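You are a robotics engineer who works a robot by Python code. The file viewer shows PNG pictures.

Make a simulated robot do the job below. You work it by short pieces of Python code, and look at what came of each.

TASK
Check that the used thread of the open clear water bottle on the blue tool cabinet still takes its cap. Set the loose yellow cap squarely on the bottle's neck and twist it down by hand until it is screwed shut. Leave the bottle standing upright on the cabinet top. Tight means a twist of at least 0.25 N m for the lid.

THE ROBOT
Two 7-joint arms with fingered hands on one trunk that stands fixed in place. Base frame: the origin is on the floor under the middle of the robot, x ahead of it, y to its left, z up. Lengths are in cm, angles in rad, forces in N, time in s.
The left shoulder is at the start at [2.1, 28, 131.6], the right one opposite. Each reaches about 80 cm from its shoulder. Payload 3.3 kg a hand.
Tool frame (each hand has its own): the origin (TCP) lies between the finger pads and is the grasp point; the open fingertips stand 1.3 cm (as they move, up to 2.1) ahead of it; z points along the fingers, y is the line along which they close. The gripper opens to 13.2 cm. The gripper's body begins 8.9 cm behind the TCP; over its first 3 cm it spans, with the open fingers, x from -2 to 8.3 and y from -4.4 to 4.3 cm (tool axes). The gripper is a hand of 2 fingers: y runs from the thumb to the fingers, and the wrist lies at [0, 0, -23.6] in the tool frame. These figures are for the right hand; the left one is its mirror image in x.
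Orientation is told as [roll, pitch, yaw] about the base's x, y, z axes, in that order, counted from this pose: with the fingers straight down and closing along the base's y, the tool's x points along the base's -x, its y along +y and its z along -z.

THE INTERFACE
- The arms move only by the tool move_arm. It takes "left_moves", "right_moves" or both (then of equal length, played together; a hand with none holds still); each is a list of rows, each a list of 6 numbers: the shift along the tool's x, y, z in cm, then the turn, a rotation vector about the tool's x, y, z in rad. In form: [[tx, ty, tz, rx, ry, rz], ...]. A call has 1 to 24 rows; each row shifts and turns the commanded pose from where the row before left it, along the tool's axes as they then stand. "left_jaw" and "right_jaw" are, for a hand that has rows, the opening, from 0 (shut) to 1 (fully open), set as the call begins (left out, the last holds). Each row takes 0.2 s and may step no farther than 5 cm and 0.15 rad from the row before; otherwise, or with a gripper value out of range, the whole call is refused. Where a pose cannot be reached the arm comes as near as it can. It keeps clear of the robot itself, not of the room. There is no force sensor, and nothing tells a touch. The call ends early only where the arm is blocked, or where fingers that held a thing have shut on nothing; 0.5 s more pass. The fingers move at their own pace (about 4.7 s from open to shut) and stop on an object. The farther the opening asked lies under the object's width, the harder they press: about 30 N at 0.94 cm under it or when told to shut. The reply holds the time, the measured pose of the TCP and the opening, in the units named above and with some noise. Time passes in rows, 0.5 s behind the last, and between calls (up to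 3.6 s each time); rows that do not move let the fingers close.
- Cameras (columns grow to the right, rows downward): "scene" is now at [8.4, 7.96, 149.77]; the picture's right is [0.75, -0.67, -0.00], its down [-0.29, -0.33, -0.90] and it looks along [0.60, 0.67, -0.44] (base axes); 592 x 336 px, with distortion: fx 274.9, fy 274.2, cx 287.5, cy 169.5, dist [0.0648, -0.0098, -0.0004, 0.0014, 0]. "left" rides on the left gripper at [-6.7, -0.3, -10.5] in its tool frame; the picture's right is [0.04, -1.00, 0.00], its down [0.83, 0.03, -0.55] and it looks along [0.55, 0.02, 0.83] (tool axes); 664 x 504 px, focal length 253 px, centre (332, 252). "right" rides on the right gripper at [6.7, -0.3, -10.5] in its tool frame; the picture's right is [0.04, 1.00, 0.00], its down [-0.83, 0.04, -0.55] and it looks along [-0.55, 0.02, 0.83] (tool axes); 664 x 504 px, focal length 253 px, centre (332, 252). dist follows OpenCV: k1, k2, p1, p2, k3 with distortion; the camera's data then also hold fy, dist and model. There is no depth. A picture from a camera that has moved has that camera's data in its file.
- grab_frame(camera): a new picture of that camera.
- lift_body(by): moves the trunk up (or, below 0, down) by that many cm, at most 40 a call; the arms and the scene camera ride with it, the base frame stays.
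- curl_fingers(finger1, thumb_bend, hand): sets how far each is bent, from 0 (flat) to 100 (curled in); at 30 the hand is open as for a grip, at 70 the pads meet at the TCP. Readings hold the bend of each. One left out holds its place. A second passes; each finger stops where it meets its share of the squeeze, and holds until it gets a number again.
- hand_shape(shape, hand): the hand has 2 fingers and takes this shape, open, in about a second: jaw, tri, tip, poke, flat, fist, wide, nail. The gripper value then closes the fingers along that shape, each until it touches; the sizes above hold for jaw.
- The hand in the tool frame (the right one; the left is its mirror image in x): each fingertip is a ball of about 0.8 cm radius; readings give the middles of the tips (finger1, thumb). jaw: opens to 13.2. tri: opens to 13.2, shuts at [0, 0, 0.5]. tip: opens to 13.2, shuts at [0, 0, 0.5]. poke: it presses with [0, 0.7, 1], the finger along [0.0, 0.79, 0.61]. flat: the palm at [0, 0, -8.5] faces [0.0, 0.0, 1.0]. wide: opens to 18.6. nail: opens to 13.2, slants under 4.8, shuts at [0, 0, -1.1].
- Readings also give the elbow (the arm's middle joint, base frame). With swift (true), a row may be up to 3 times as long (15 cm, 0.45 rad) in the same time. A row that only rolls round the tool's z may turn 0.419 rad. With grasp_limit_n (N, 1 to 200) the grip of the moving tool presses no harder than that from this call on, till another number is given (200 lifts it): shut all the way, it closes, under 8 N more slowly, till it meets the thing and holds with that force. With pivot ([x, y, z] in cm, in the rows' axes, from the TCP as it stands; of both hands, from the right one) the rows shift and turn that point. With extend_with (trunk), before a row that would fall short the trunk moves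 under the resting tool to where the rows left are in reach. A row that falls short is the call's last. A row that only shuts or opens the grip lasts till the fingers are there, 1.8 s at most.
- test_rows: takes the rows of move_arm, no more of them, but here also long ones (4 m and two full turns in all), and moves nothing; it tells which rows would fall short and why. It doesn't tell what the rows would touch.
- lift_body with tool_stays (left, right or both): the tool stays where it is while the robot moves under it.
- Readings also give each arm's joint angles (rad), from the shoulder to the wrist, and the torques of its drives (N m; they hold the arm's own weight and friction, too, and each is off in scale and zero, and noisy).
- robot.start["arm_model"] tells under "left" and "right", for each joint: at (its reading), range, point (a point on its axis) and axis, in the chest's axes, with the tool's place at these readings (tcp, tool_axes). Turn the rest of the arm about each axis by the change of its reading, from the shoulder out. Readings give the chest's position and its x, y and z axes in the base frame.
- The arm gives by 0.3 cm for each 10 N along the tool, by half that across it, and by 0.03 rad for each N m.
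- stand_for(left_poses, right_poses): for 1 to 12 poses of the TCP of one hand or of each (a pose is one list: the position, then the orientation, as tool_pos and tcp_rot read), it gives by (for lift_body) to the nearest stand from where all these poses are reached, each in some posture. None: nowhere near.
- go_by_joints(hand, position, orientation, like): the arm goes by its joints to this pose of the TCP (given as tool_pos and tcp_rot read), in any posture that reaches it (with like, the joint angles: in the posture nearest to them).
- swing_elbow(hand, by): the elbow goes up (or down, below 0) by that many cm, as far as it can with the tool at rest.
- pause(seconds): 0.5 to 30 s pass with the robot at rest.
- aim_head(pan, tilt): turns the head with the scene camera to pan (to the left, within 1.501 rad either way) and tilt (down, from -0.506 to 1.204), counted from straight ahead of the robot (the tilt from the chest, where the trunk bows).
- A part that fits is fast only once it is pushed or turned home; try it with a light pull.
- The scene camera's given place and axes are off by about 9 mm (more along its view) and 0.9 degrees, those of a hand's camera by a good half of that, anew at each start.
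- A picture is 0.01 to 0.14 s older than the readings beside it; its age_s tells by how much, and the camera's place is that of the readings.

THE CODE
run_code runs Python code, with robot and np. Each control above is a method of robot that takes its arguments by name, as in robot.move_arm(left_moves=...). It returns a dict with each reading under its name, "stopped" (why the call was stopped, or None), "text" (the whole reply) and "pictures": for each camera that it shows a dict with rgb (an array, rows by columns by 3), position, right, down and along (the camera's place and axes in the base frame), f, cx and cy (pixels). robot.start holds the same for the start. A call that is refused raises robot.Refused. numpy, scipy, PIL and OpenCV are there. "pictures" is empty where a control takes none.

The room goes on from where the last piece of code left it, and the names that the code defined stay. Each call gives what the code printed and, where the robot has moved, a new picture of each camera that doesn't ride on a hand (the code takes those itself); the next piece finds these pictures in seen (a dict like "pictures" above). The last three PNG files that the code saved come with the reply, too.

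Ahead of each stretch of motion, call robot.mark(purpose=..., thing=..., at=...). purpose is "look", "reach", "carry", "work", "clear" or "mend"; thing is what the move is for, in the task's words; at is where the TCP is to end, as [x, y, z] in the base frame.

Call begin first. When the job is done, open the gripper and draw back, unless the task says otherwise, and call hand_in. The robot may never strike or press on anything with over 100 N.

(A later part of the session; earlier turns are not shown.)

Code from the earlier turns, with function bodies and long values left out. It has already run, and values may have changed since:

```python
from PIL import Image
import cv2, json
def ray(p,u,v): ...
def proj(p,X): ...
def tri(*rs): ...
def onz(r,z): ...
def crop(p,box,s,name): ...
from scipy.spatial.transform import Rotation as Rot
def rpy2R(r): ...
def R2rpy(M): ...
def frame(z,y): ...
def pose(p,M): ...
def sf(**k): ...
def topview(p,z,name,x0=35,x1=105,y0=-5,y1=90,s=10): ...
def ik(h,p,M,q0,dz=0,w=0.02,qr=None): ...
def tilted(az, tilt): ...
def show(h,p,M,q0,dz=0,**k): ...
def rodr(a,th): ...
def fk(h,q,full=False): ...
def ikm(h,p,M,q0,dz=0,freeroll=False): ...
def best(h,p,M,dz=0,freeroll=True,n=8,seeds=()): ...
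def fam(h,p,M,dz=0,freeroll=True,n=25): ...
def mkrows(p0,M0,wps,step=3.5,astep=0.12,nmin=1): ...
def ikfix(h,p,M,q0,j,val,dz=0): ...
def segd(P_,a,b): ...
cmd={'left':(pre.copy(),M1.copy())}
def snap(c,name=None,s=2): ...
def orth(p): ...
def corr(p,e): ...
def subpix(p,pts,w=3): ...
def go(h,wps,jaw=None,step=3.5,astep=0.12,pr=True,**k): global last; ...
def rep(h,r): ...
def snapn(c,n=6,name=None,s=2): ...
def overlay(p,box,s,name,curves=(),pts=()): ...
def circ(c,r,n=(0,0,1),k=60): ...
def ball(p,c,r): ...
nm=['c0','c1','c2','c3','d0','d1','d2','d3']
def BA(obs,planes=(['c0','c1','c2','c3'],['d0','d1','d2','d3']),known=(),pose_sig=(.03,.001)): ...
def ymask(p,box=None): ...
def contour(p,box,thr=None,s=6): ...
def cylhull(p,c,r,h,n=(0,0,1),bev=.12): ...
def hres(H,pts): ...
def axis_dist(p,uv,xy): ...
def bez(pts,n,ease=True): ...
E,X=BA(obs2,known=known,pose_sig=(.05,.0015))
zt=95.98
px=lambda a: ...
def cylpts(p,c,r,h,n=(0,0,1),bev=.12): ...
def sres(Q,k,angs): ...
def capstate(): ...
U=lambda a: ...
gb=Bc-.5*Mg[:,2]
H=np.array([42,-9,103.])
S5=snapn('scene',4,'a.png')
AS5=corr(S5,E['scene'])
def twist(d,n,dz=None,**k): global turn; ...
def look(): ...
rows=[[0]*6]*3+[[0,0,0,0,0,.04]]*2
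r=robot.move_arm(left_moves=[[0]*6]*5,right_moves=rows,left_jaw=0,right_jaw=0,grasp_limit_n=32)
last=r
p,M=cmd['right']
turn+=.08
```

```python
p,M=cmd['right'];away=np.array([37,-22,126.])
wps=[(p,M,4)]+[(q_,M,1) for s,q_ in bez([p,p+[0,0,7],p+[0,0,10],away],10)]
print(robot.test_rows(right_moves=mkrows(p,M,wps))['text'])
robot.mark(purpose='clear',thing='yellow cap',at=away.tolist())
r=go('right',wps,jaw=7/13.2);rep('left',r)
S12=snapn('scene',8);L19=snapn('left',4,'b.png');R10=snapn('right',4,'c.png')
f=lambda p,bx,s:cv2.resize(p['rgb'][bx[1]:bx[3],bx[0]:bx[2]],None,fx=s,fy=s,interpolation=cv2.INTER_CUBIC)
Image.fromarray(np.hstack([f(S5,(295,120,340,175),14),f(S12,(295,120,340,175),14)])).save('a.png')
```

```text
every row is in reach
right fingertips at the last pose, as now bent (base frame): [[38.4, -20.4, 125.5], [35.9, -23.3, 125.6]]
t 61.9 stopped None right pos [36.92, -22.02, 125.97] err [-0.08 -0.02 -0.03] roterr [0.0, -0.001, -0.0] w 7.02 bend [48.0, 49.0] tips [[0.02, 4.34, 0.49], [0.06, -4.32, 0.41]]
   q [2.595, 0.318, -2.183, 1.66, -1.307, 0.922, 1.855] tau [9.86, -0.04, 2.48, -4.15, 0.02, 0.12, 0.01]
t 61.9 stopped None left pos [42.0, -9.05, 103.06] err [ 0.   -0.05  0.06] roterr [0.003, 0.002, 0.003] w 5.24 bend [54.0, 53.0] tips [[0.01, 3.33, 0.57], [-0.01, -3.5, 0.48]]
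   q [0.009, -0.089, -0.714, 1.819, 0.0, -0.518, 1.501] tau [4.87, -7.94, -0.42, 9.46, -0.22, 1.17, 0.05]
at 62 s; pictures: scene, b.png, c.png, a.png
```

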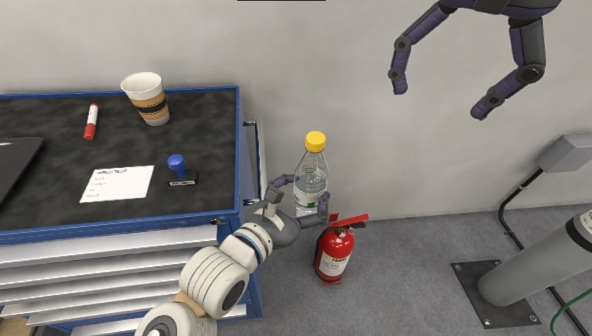

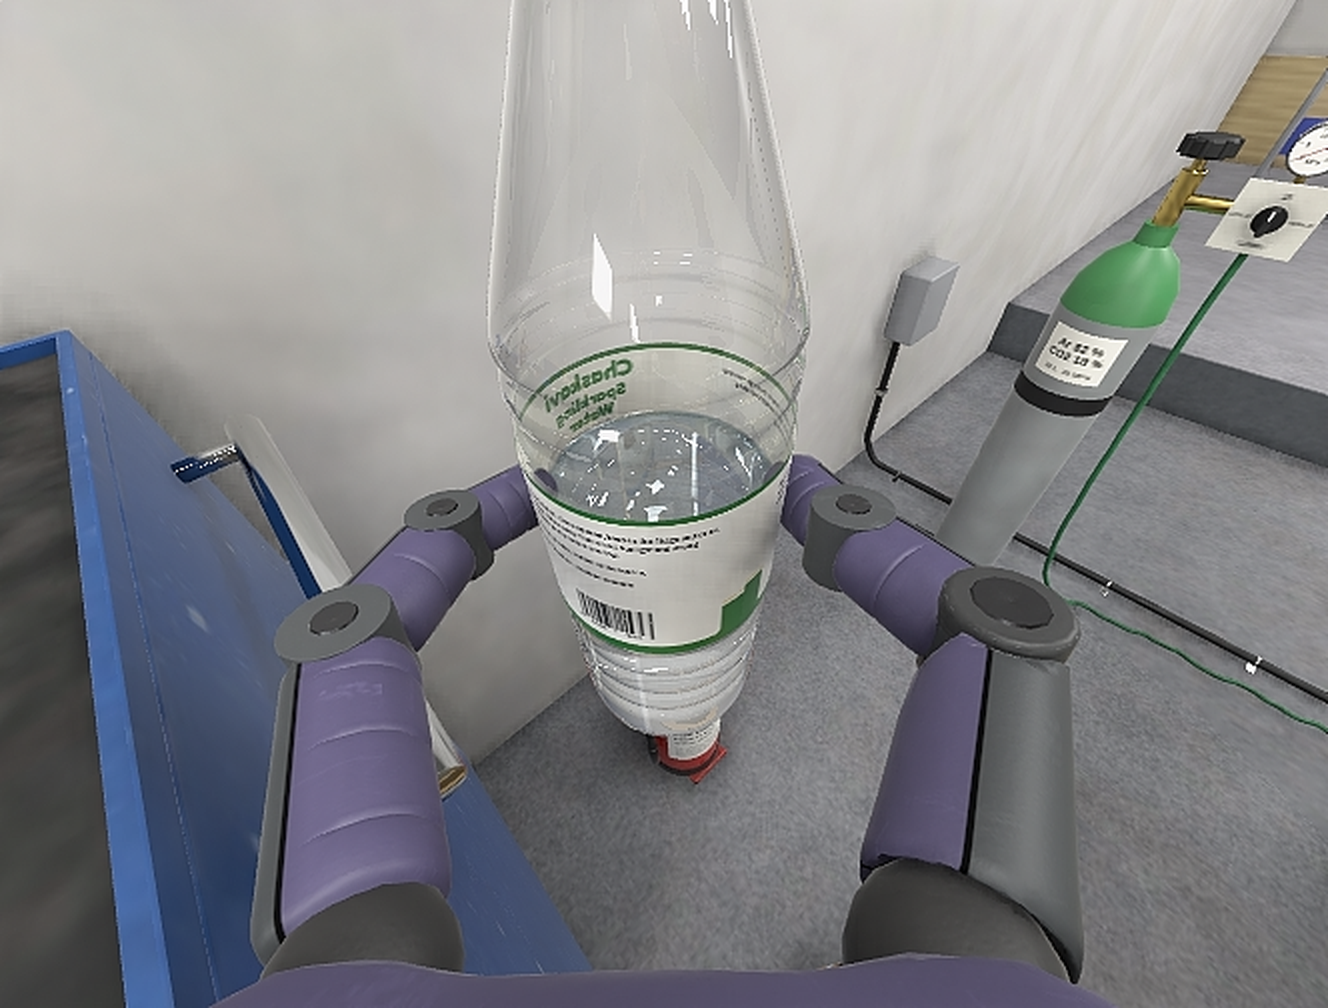

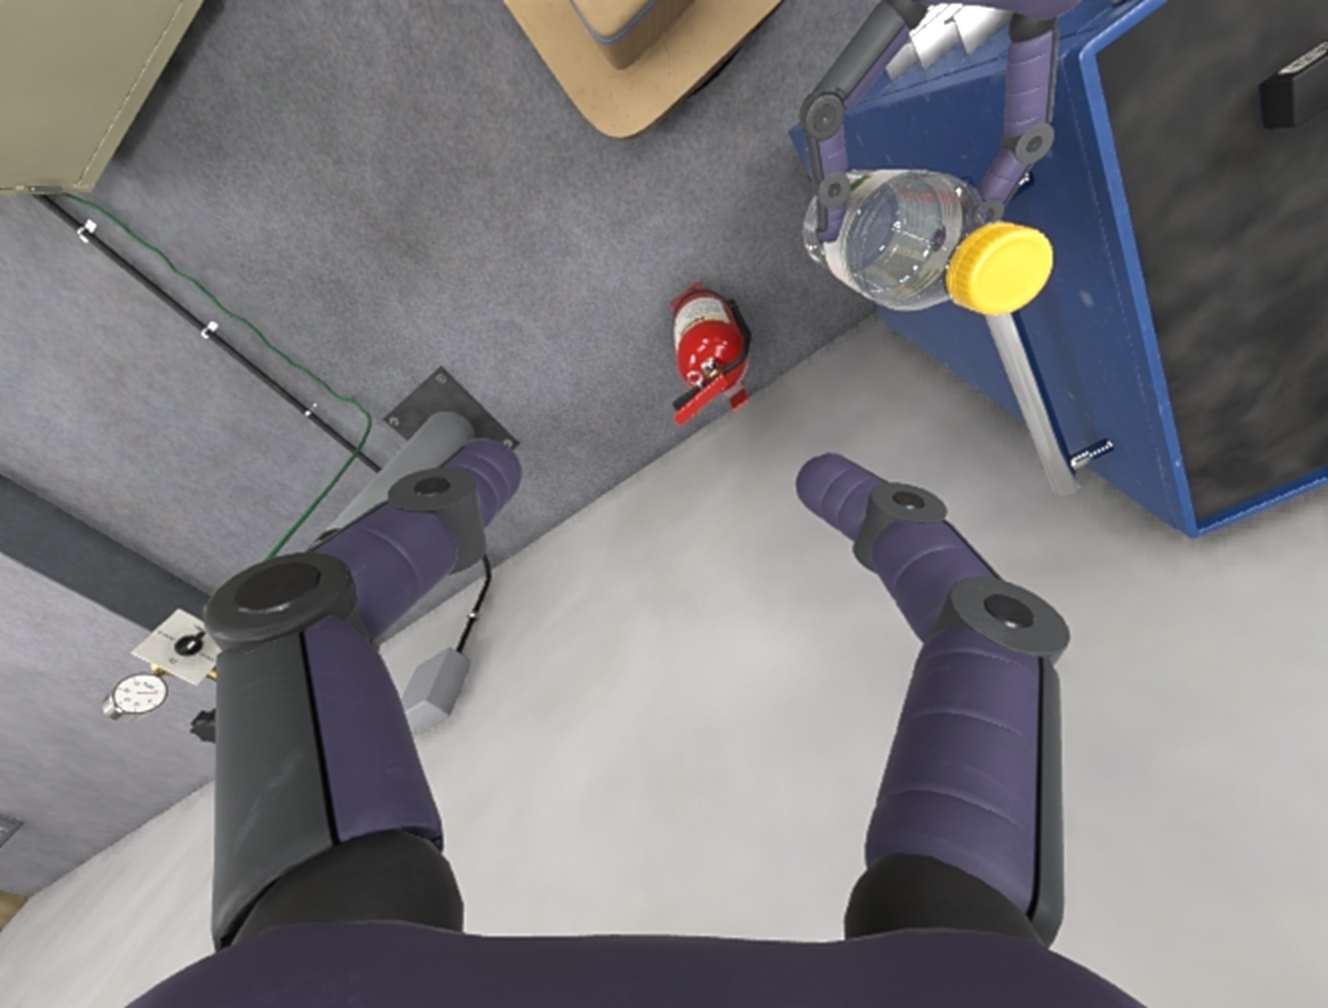

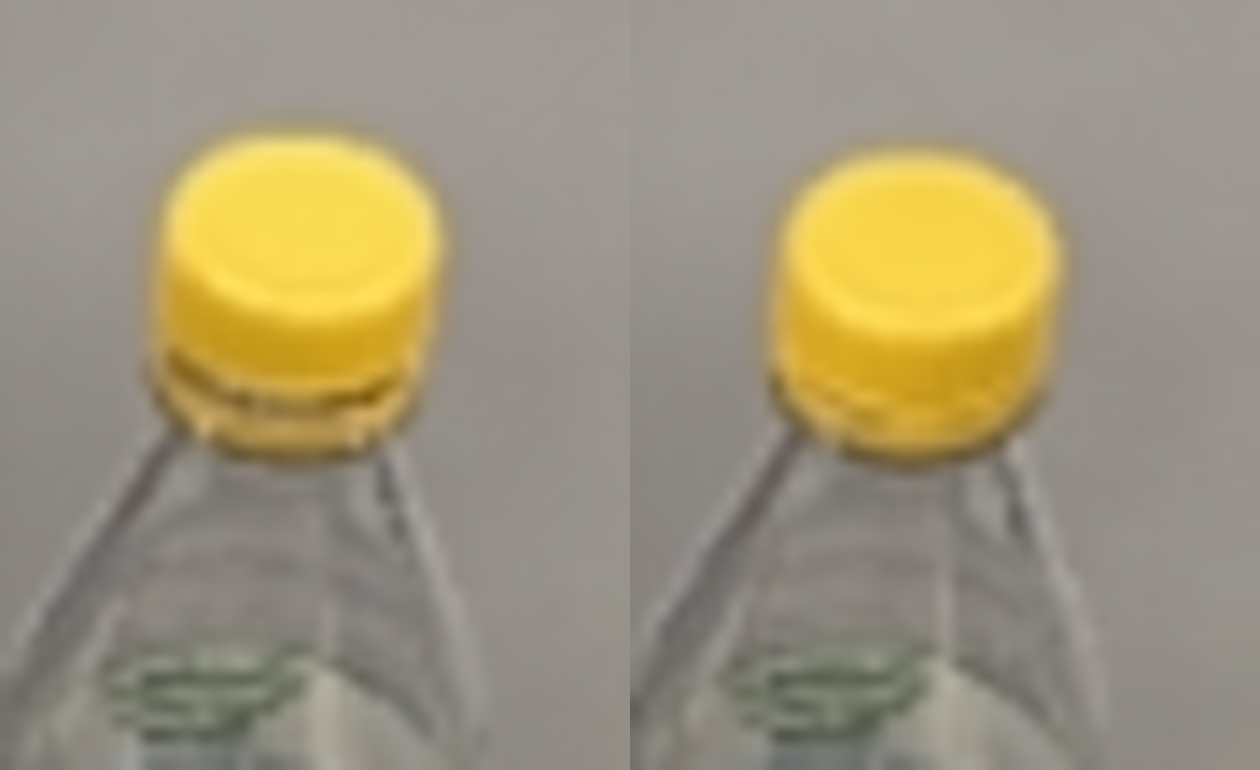

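```python
print('marker near end',onz(ray(AS5,89.5,138.5),96.6))
Mp=tilted(35,78);gp=np.r_[np.array([64.85,39.0])-.6*U(35)[:2],gb[2]]
hov=gp+[0,0,1.2]
back=[(p,tilted(-42+77*s**1.5,78),1) for s,p in bez([H,[44,-6,116],[55,15,121],hov+[-.5,-1,16],hov],24)]
rows=mkrows(*cmd['left'],back)
print(np.linalg.norm(np.array(rows)[:,:3],axis=1).max(),np.linalg.norm(np.array(rows)[:,3:],axis=1).max())
stp=np.array([52,17,102.5]);cup=np.array([74.7,26.8])
print('bottle base to stamp',min(np.hypot(max(0,np.linalg.norm(p[:2]-stp[:2])-3.3),max(0,p[2]-9.1-stp[2])) for p,M,_ in back),'hand axis to stamp',min(segd(stp,p,p-28*M[:,2]) for p,M,_ in back),'tcp to cup',min(np.linalg.norm(p[:2]-cup) for p,M,_ in back))
t=robot.test_rows(left_moves=rows)['text'];print(t)
if t.startswith('every row'):
    robot.mark(purpose='carry',thing='water bottle',at=[float(x) for x in gp])
    robot.aim_head(pan=0.5,tilt=0.6)
    r=go('left',back,jaw=0,grasp_limit_n=22)
    L20=snapn('left',4,'a.png');S13=snapn('scene',4);crop(S13,(200,90,400,250),5,'b.png')
```

```text
marker near end [67.76 41.87 96.6 ]
3.8968091686966013 0.08206488233484498
bottle base to stamp 6.1705919053772 hand axis to stamp 13.569763305646845 tcp to cup 14.155952365366966
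every row is in reach
left fingertips at the last pose, as now bent (base frame): [[62.8, 41.8, 106.1], [66.7, 36.0, 106.1]]
t 68.7 stopped None left pos [64.34, 38.53, 106.09] err [-0.02 -0.13 -0.21] roterr [-0.003, 0.001, 0.001] w 5.35 bend [55.0, 53.0] tips [[-0.04, 3.29, 0.47], [0.04, -3.68, 0.49]]
   q [0.585, -0.017, -0.311, 1.197, 0.916, -0.445, 1.52] tau [11.7, -0.26, 0.11, 8.67, -0.14, 1.1, 0.0]
at 69 s; pictures: scene, a.png, b.png
```

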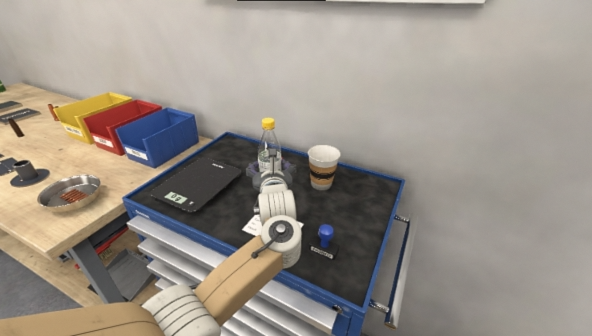

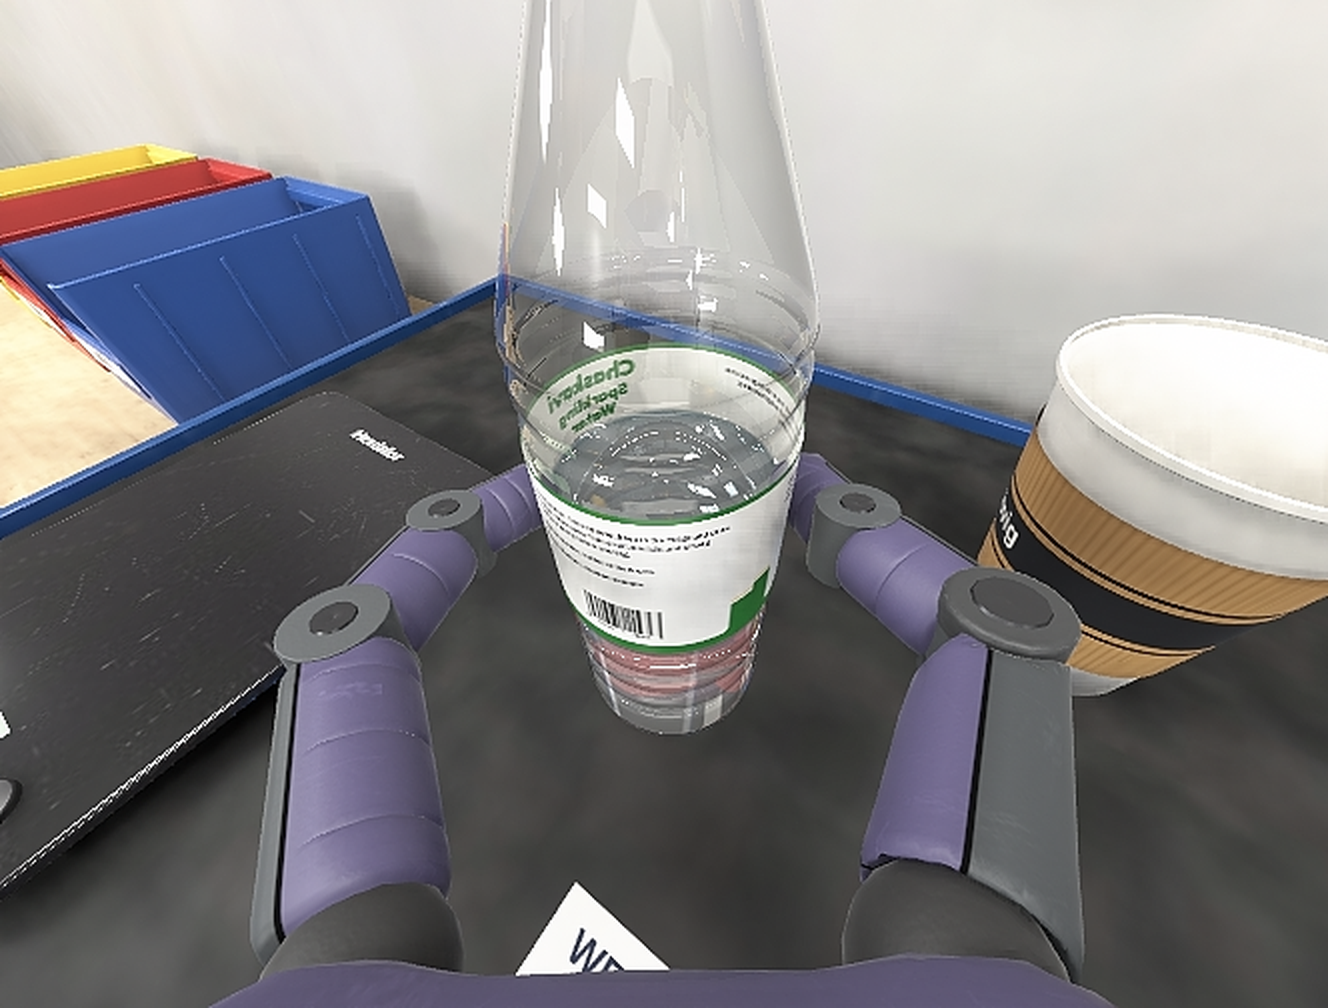

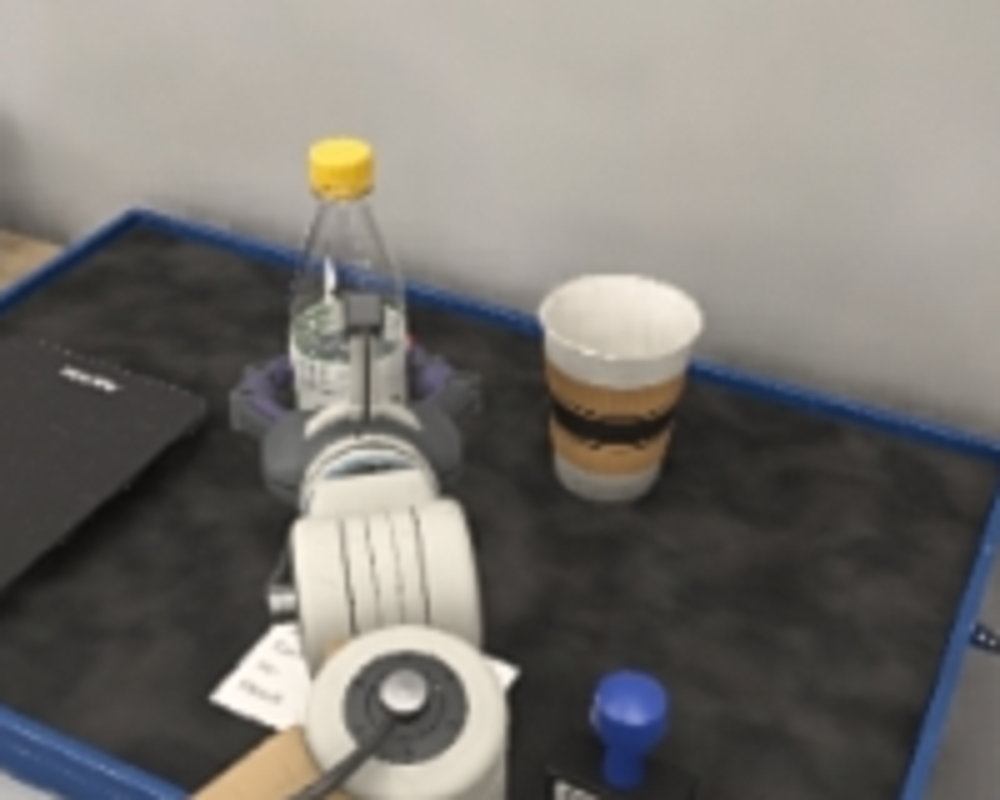

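```python
r=go('left',[(gp+[0,0,.3],Mp,2),(gp+[0,0,-.05],Mp,2)])
```

```text
t 69.7 stopped None left pos [64.46, 38.73, 104.94] err [ 0.1   0.07 -0.11] roterr [-0.003, 0.001, 0.001] w 5.35 bend [55.0, 53.0] tips [[-0.04, 3.29, 0.47], [0.04, -3.68, 0.49]]
   q [0.578, -0.019, -0.302, 1.164, 0.895, -0.417, 1.552] tau [11.32, -0.18, 0.29, 7.84, -0.19, 1.13, 0.08]
at 70 s; pictures: scene
```

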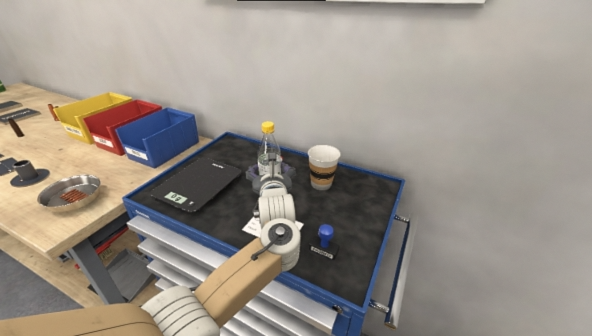

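```python
r=go('left',[(gp+[0,0,-.25],Mp,1)])
if r['left_joint torques'][5]<.92:
    p=cmd['left'][0];out=p-13*U(35)+[0,0,7]
    wps=[(p,Mp,5)]+[(q_,Mp,1) for s,q_ in bez([p,p-7*U(35)+[0,0,1],out],9)]
    t=robot.test_rows(left_moves=mkrows(p,Mp,wps))['text'];print(t)
    if t.startswith('every row'):
        robot.mark(purpose='clear',thing='water bottle',at=[float(x) for x in out])
        r=go('left',wps,jaw=1)
L21=snapn('left',4,'a.png');S14=snapn('scene',6);crop(S14,(200,90,400,270),5,'b.png')
```

```text
t 70.3 stopped None left pos [64.44, 38.7, 104.91] err [0.08 0.04 0.06] roterr [-0.003, -0.0, 0.002] w 5.35 bend [55.0, 53.0] tips [[-0.04, 3.29, 0.47], [0.04, -3.68, 0.49]]
   q [0.578, -0.019, -0.3, 1.159, 0.894, -0.412, 1.555] tau [9.58, -1.26, 0.13, 7.06, 0.03, 0.56, -0.01]
every row is in reach
left fingertips at the last pose, as now bent (base frame): [[52.2, 34.2, 111.7], [56.3, 28.5, 111.7]]
t 75.2 stopped None left pos [53.79, 31.08, 111.81] err [ 0.08 -0.12 -0.04] roterr [-0.003, 0.002, 0.001] w 13.13 bend [30.0, 30.0] tips [[0.03, 7.41, 0.51], [-0.03, -7.51, 0.47]]
   q [0.415, -0.126, -0.562, 1.787, 1.433, -0.494, 0.962] tau [7.78, -3.98, 0.17, 5.17, -1.14, 0.52, 0.06]
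at 75 s; pictures: scene, a.png, b.png
```

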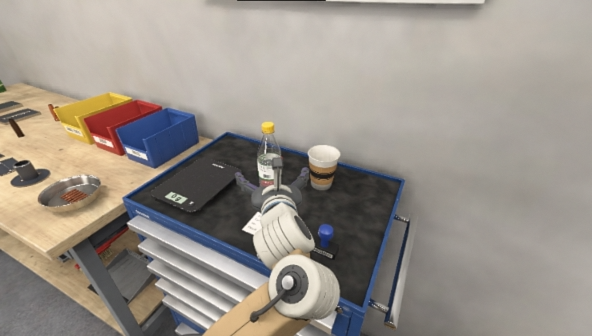

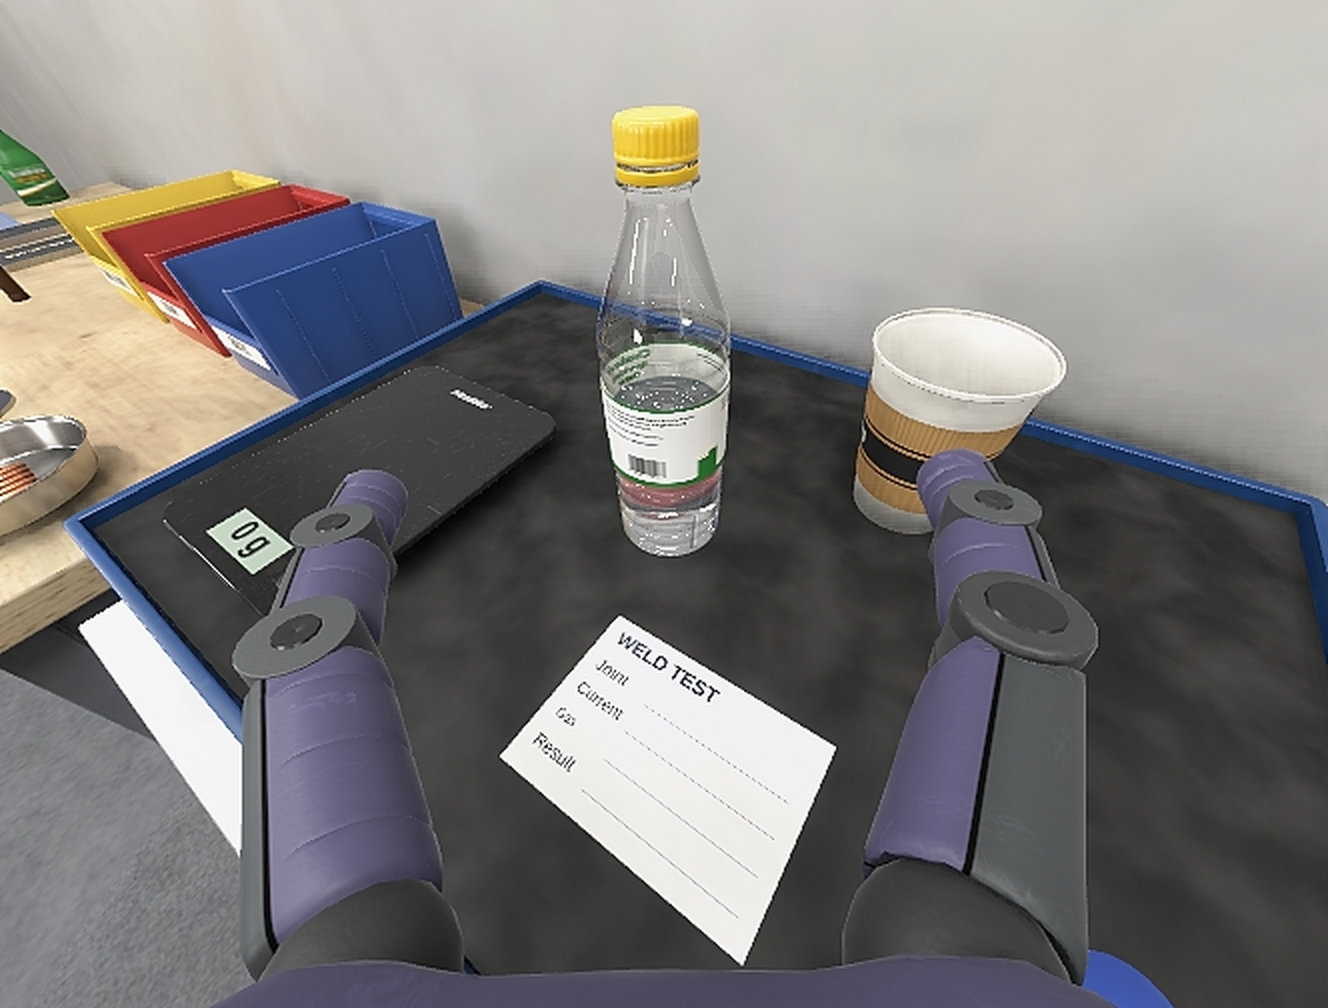

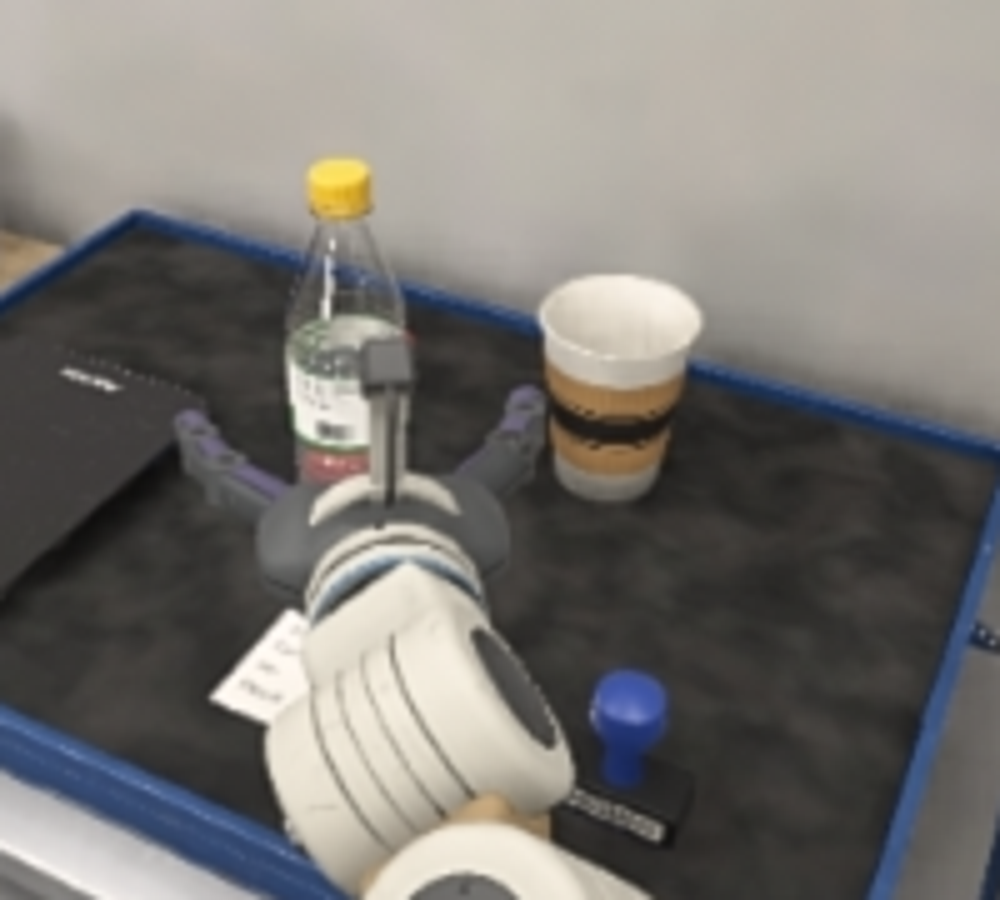

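```python
A21=corr(L21,E['left'])
cd=proj(A21,[X[n] for n in nm[:4]]);print('card shift px',subpix(L21,cd)-cd)
Bn=np.array([64.95,39.03])
overlay(A21,(290,40,368,110),14,'a.png',[proj(A21,circ(np.r_[Bn,115.7],1.68)),proj(A21,circ(np.r_[Bn,117.2],1.24))])
overlay(A21,(270,40,400,290),4,'b.png',[proj(A21,circ(np.r_[Bn,z],rr)) for z,rr in ((107.2,3.25),(102.4,3.25),(zt+.3,3.05))])
```

```text
card shift px [[-0.51  1.2 ]
 [-1.2   1.73]
 [-1.57  1.55]
 [-0.95  1.2 ]]
at 75 s; pictures: a.png, b.png
```

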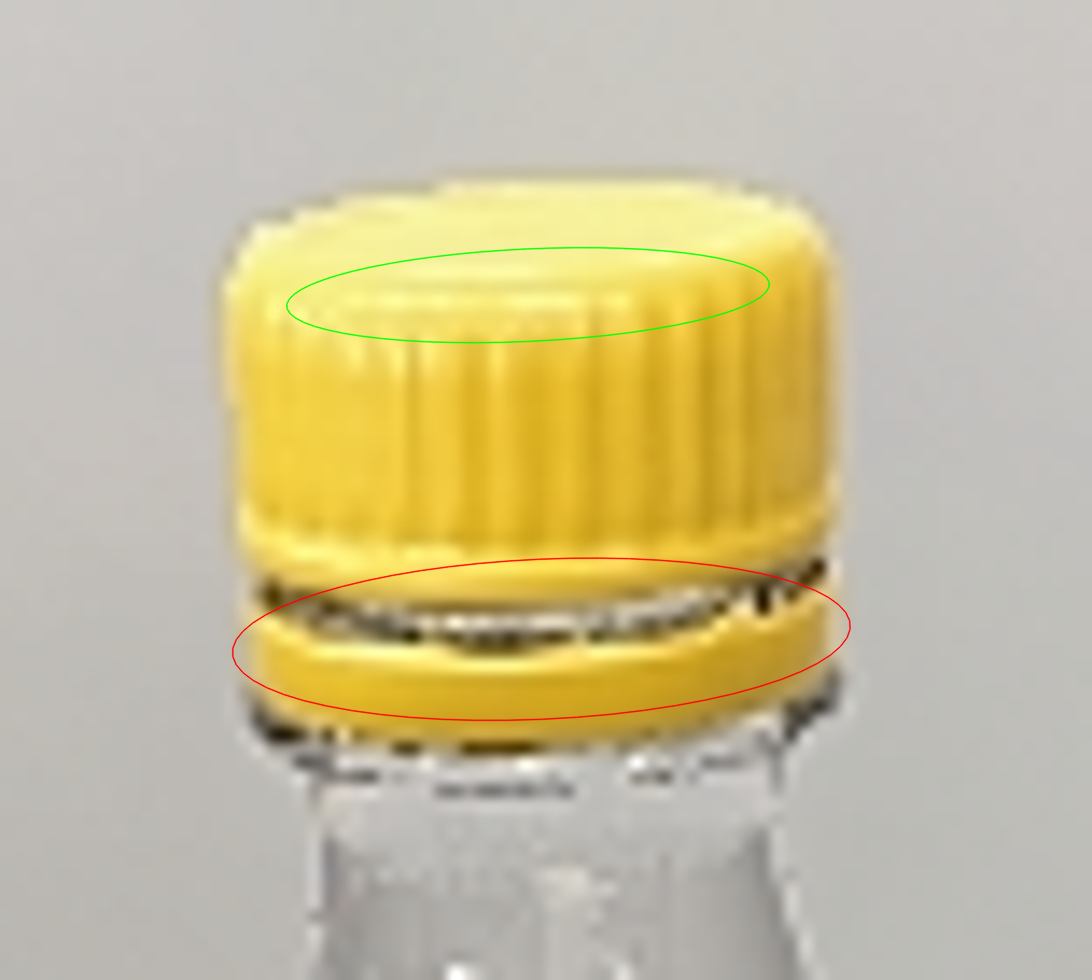

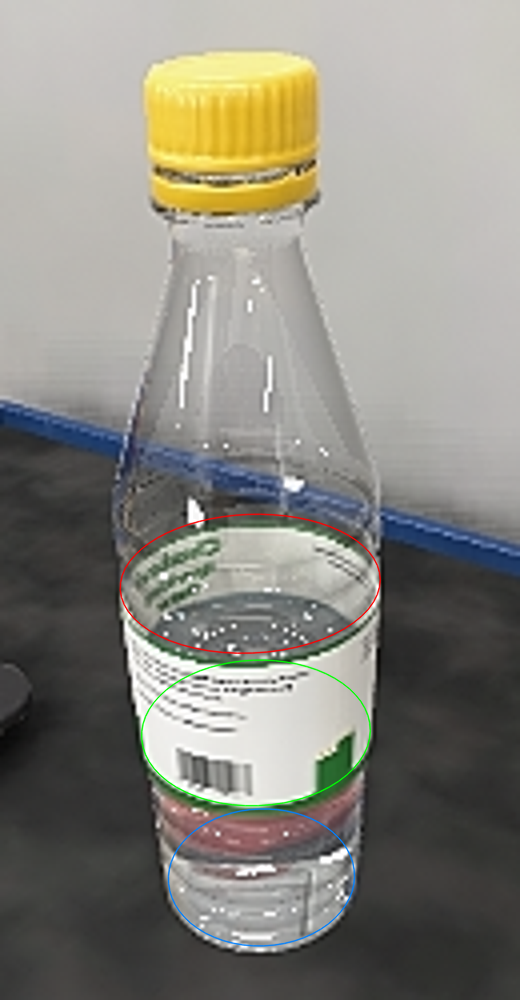

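Request:
hand_in()

```text
Handed in.
```

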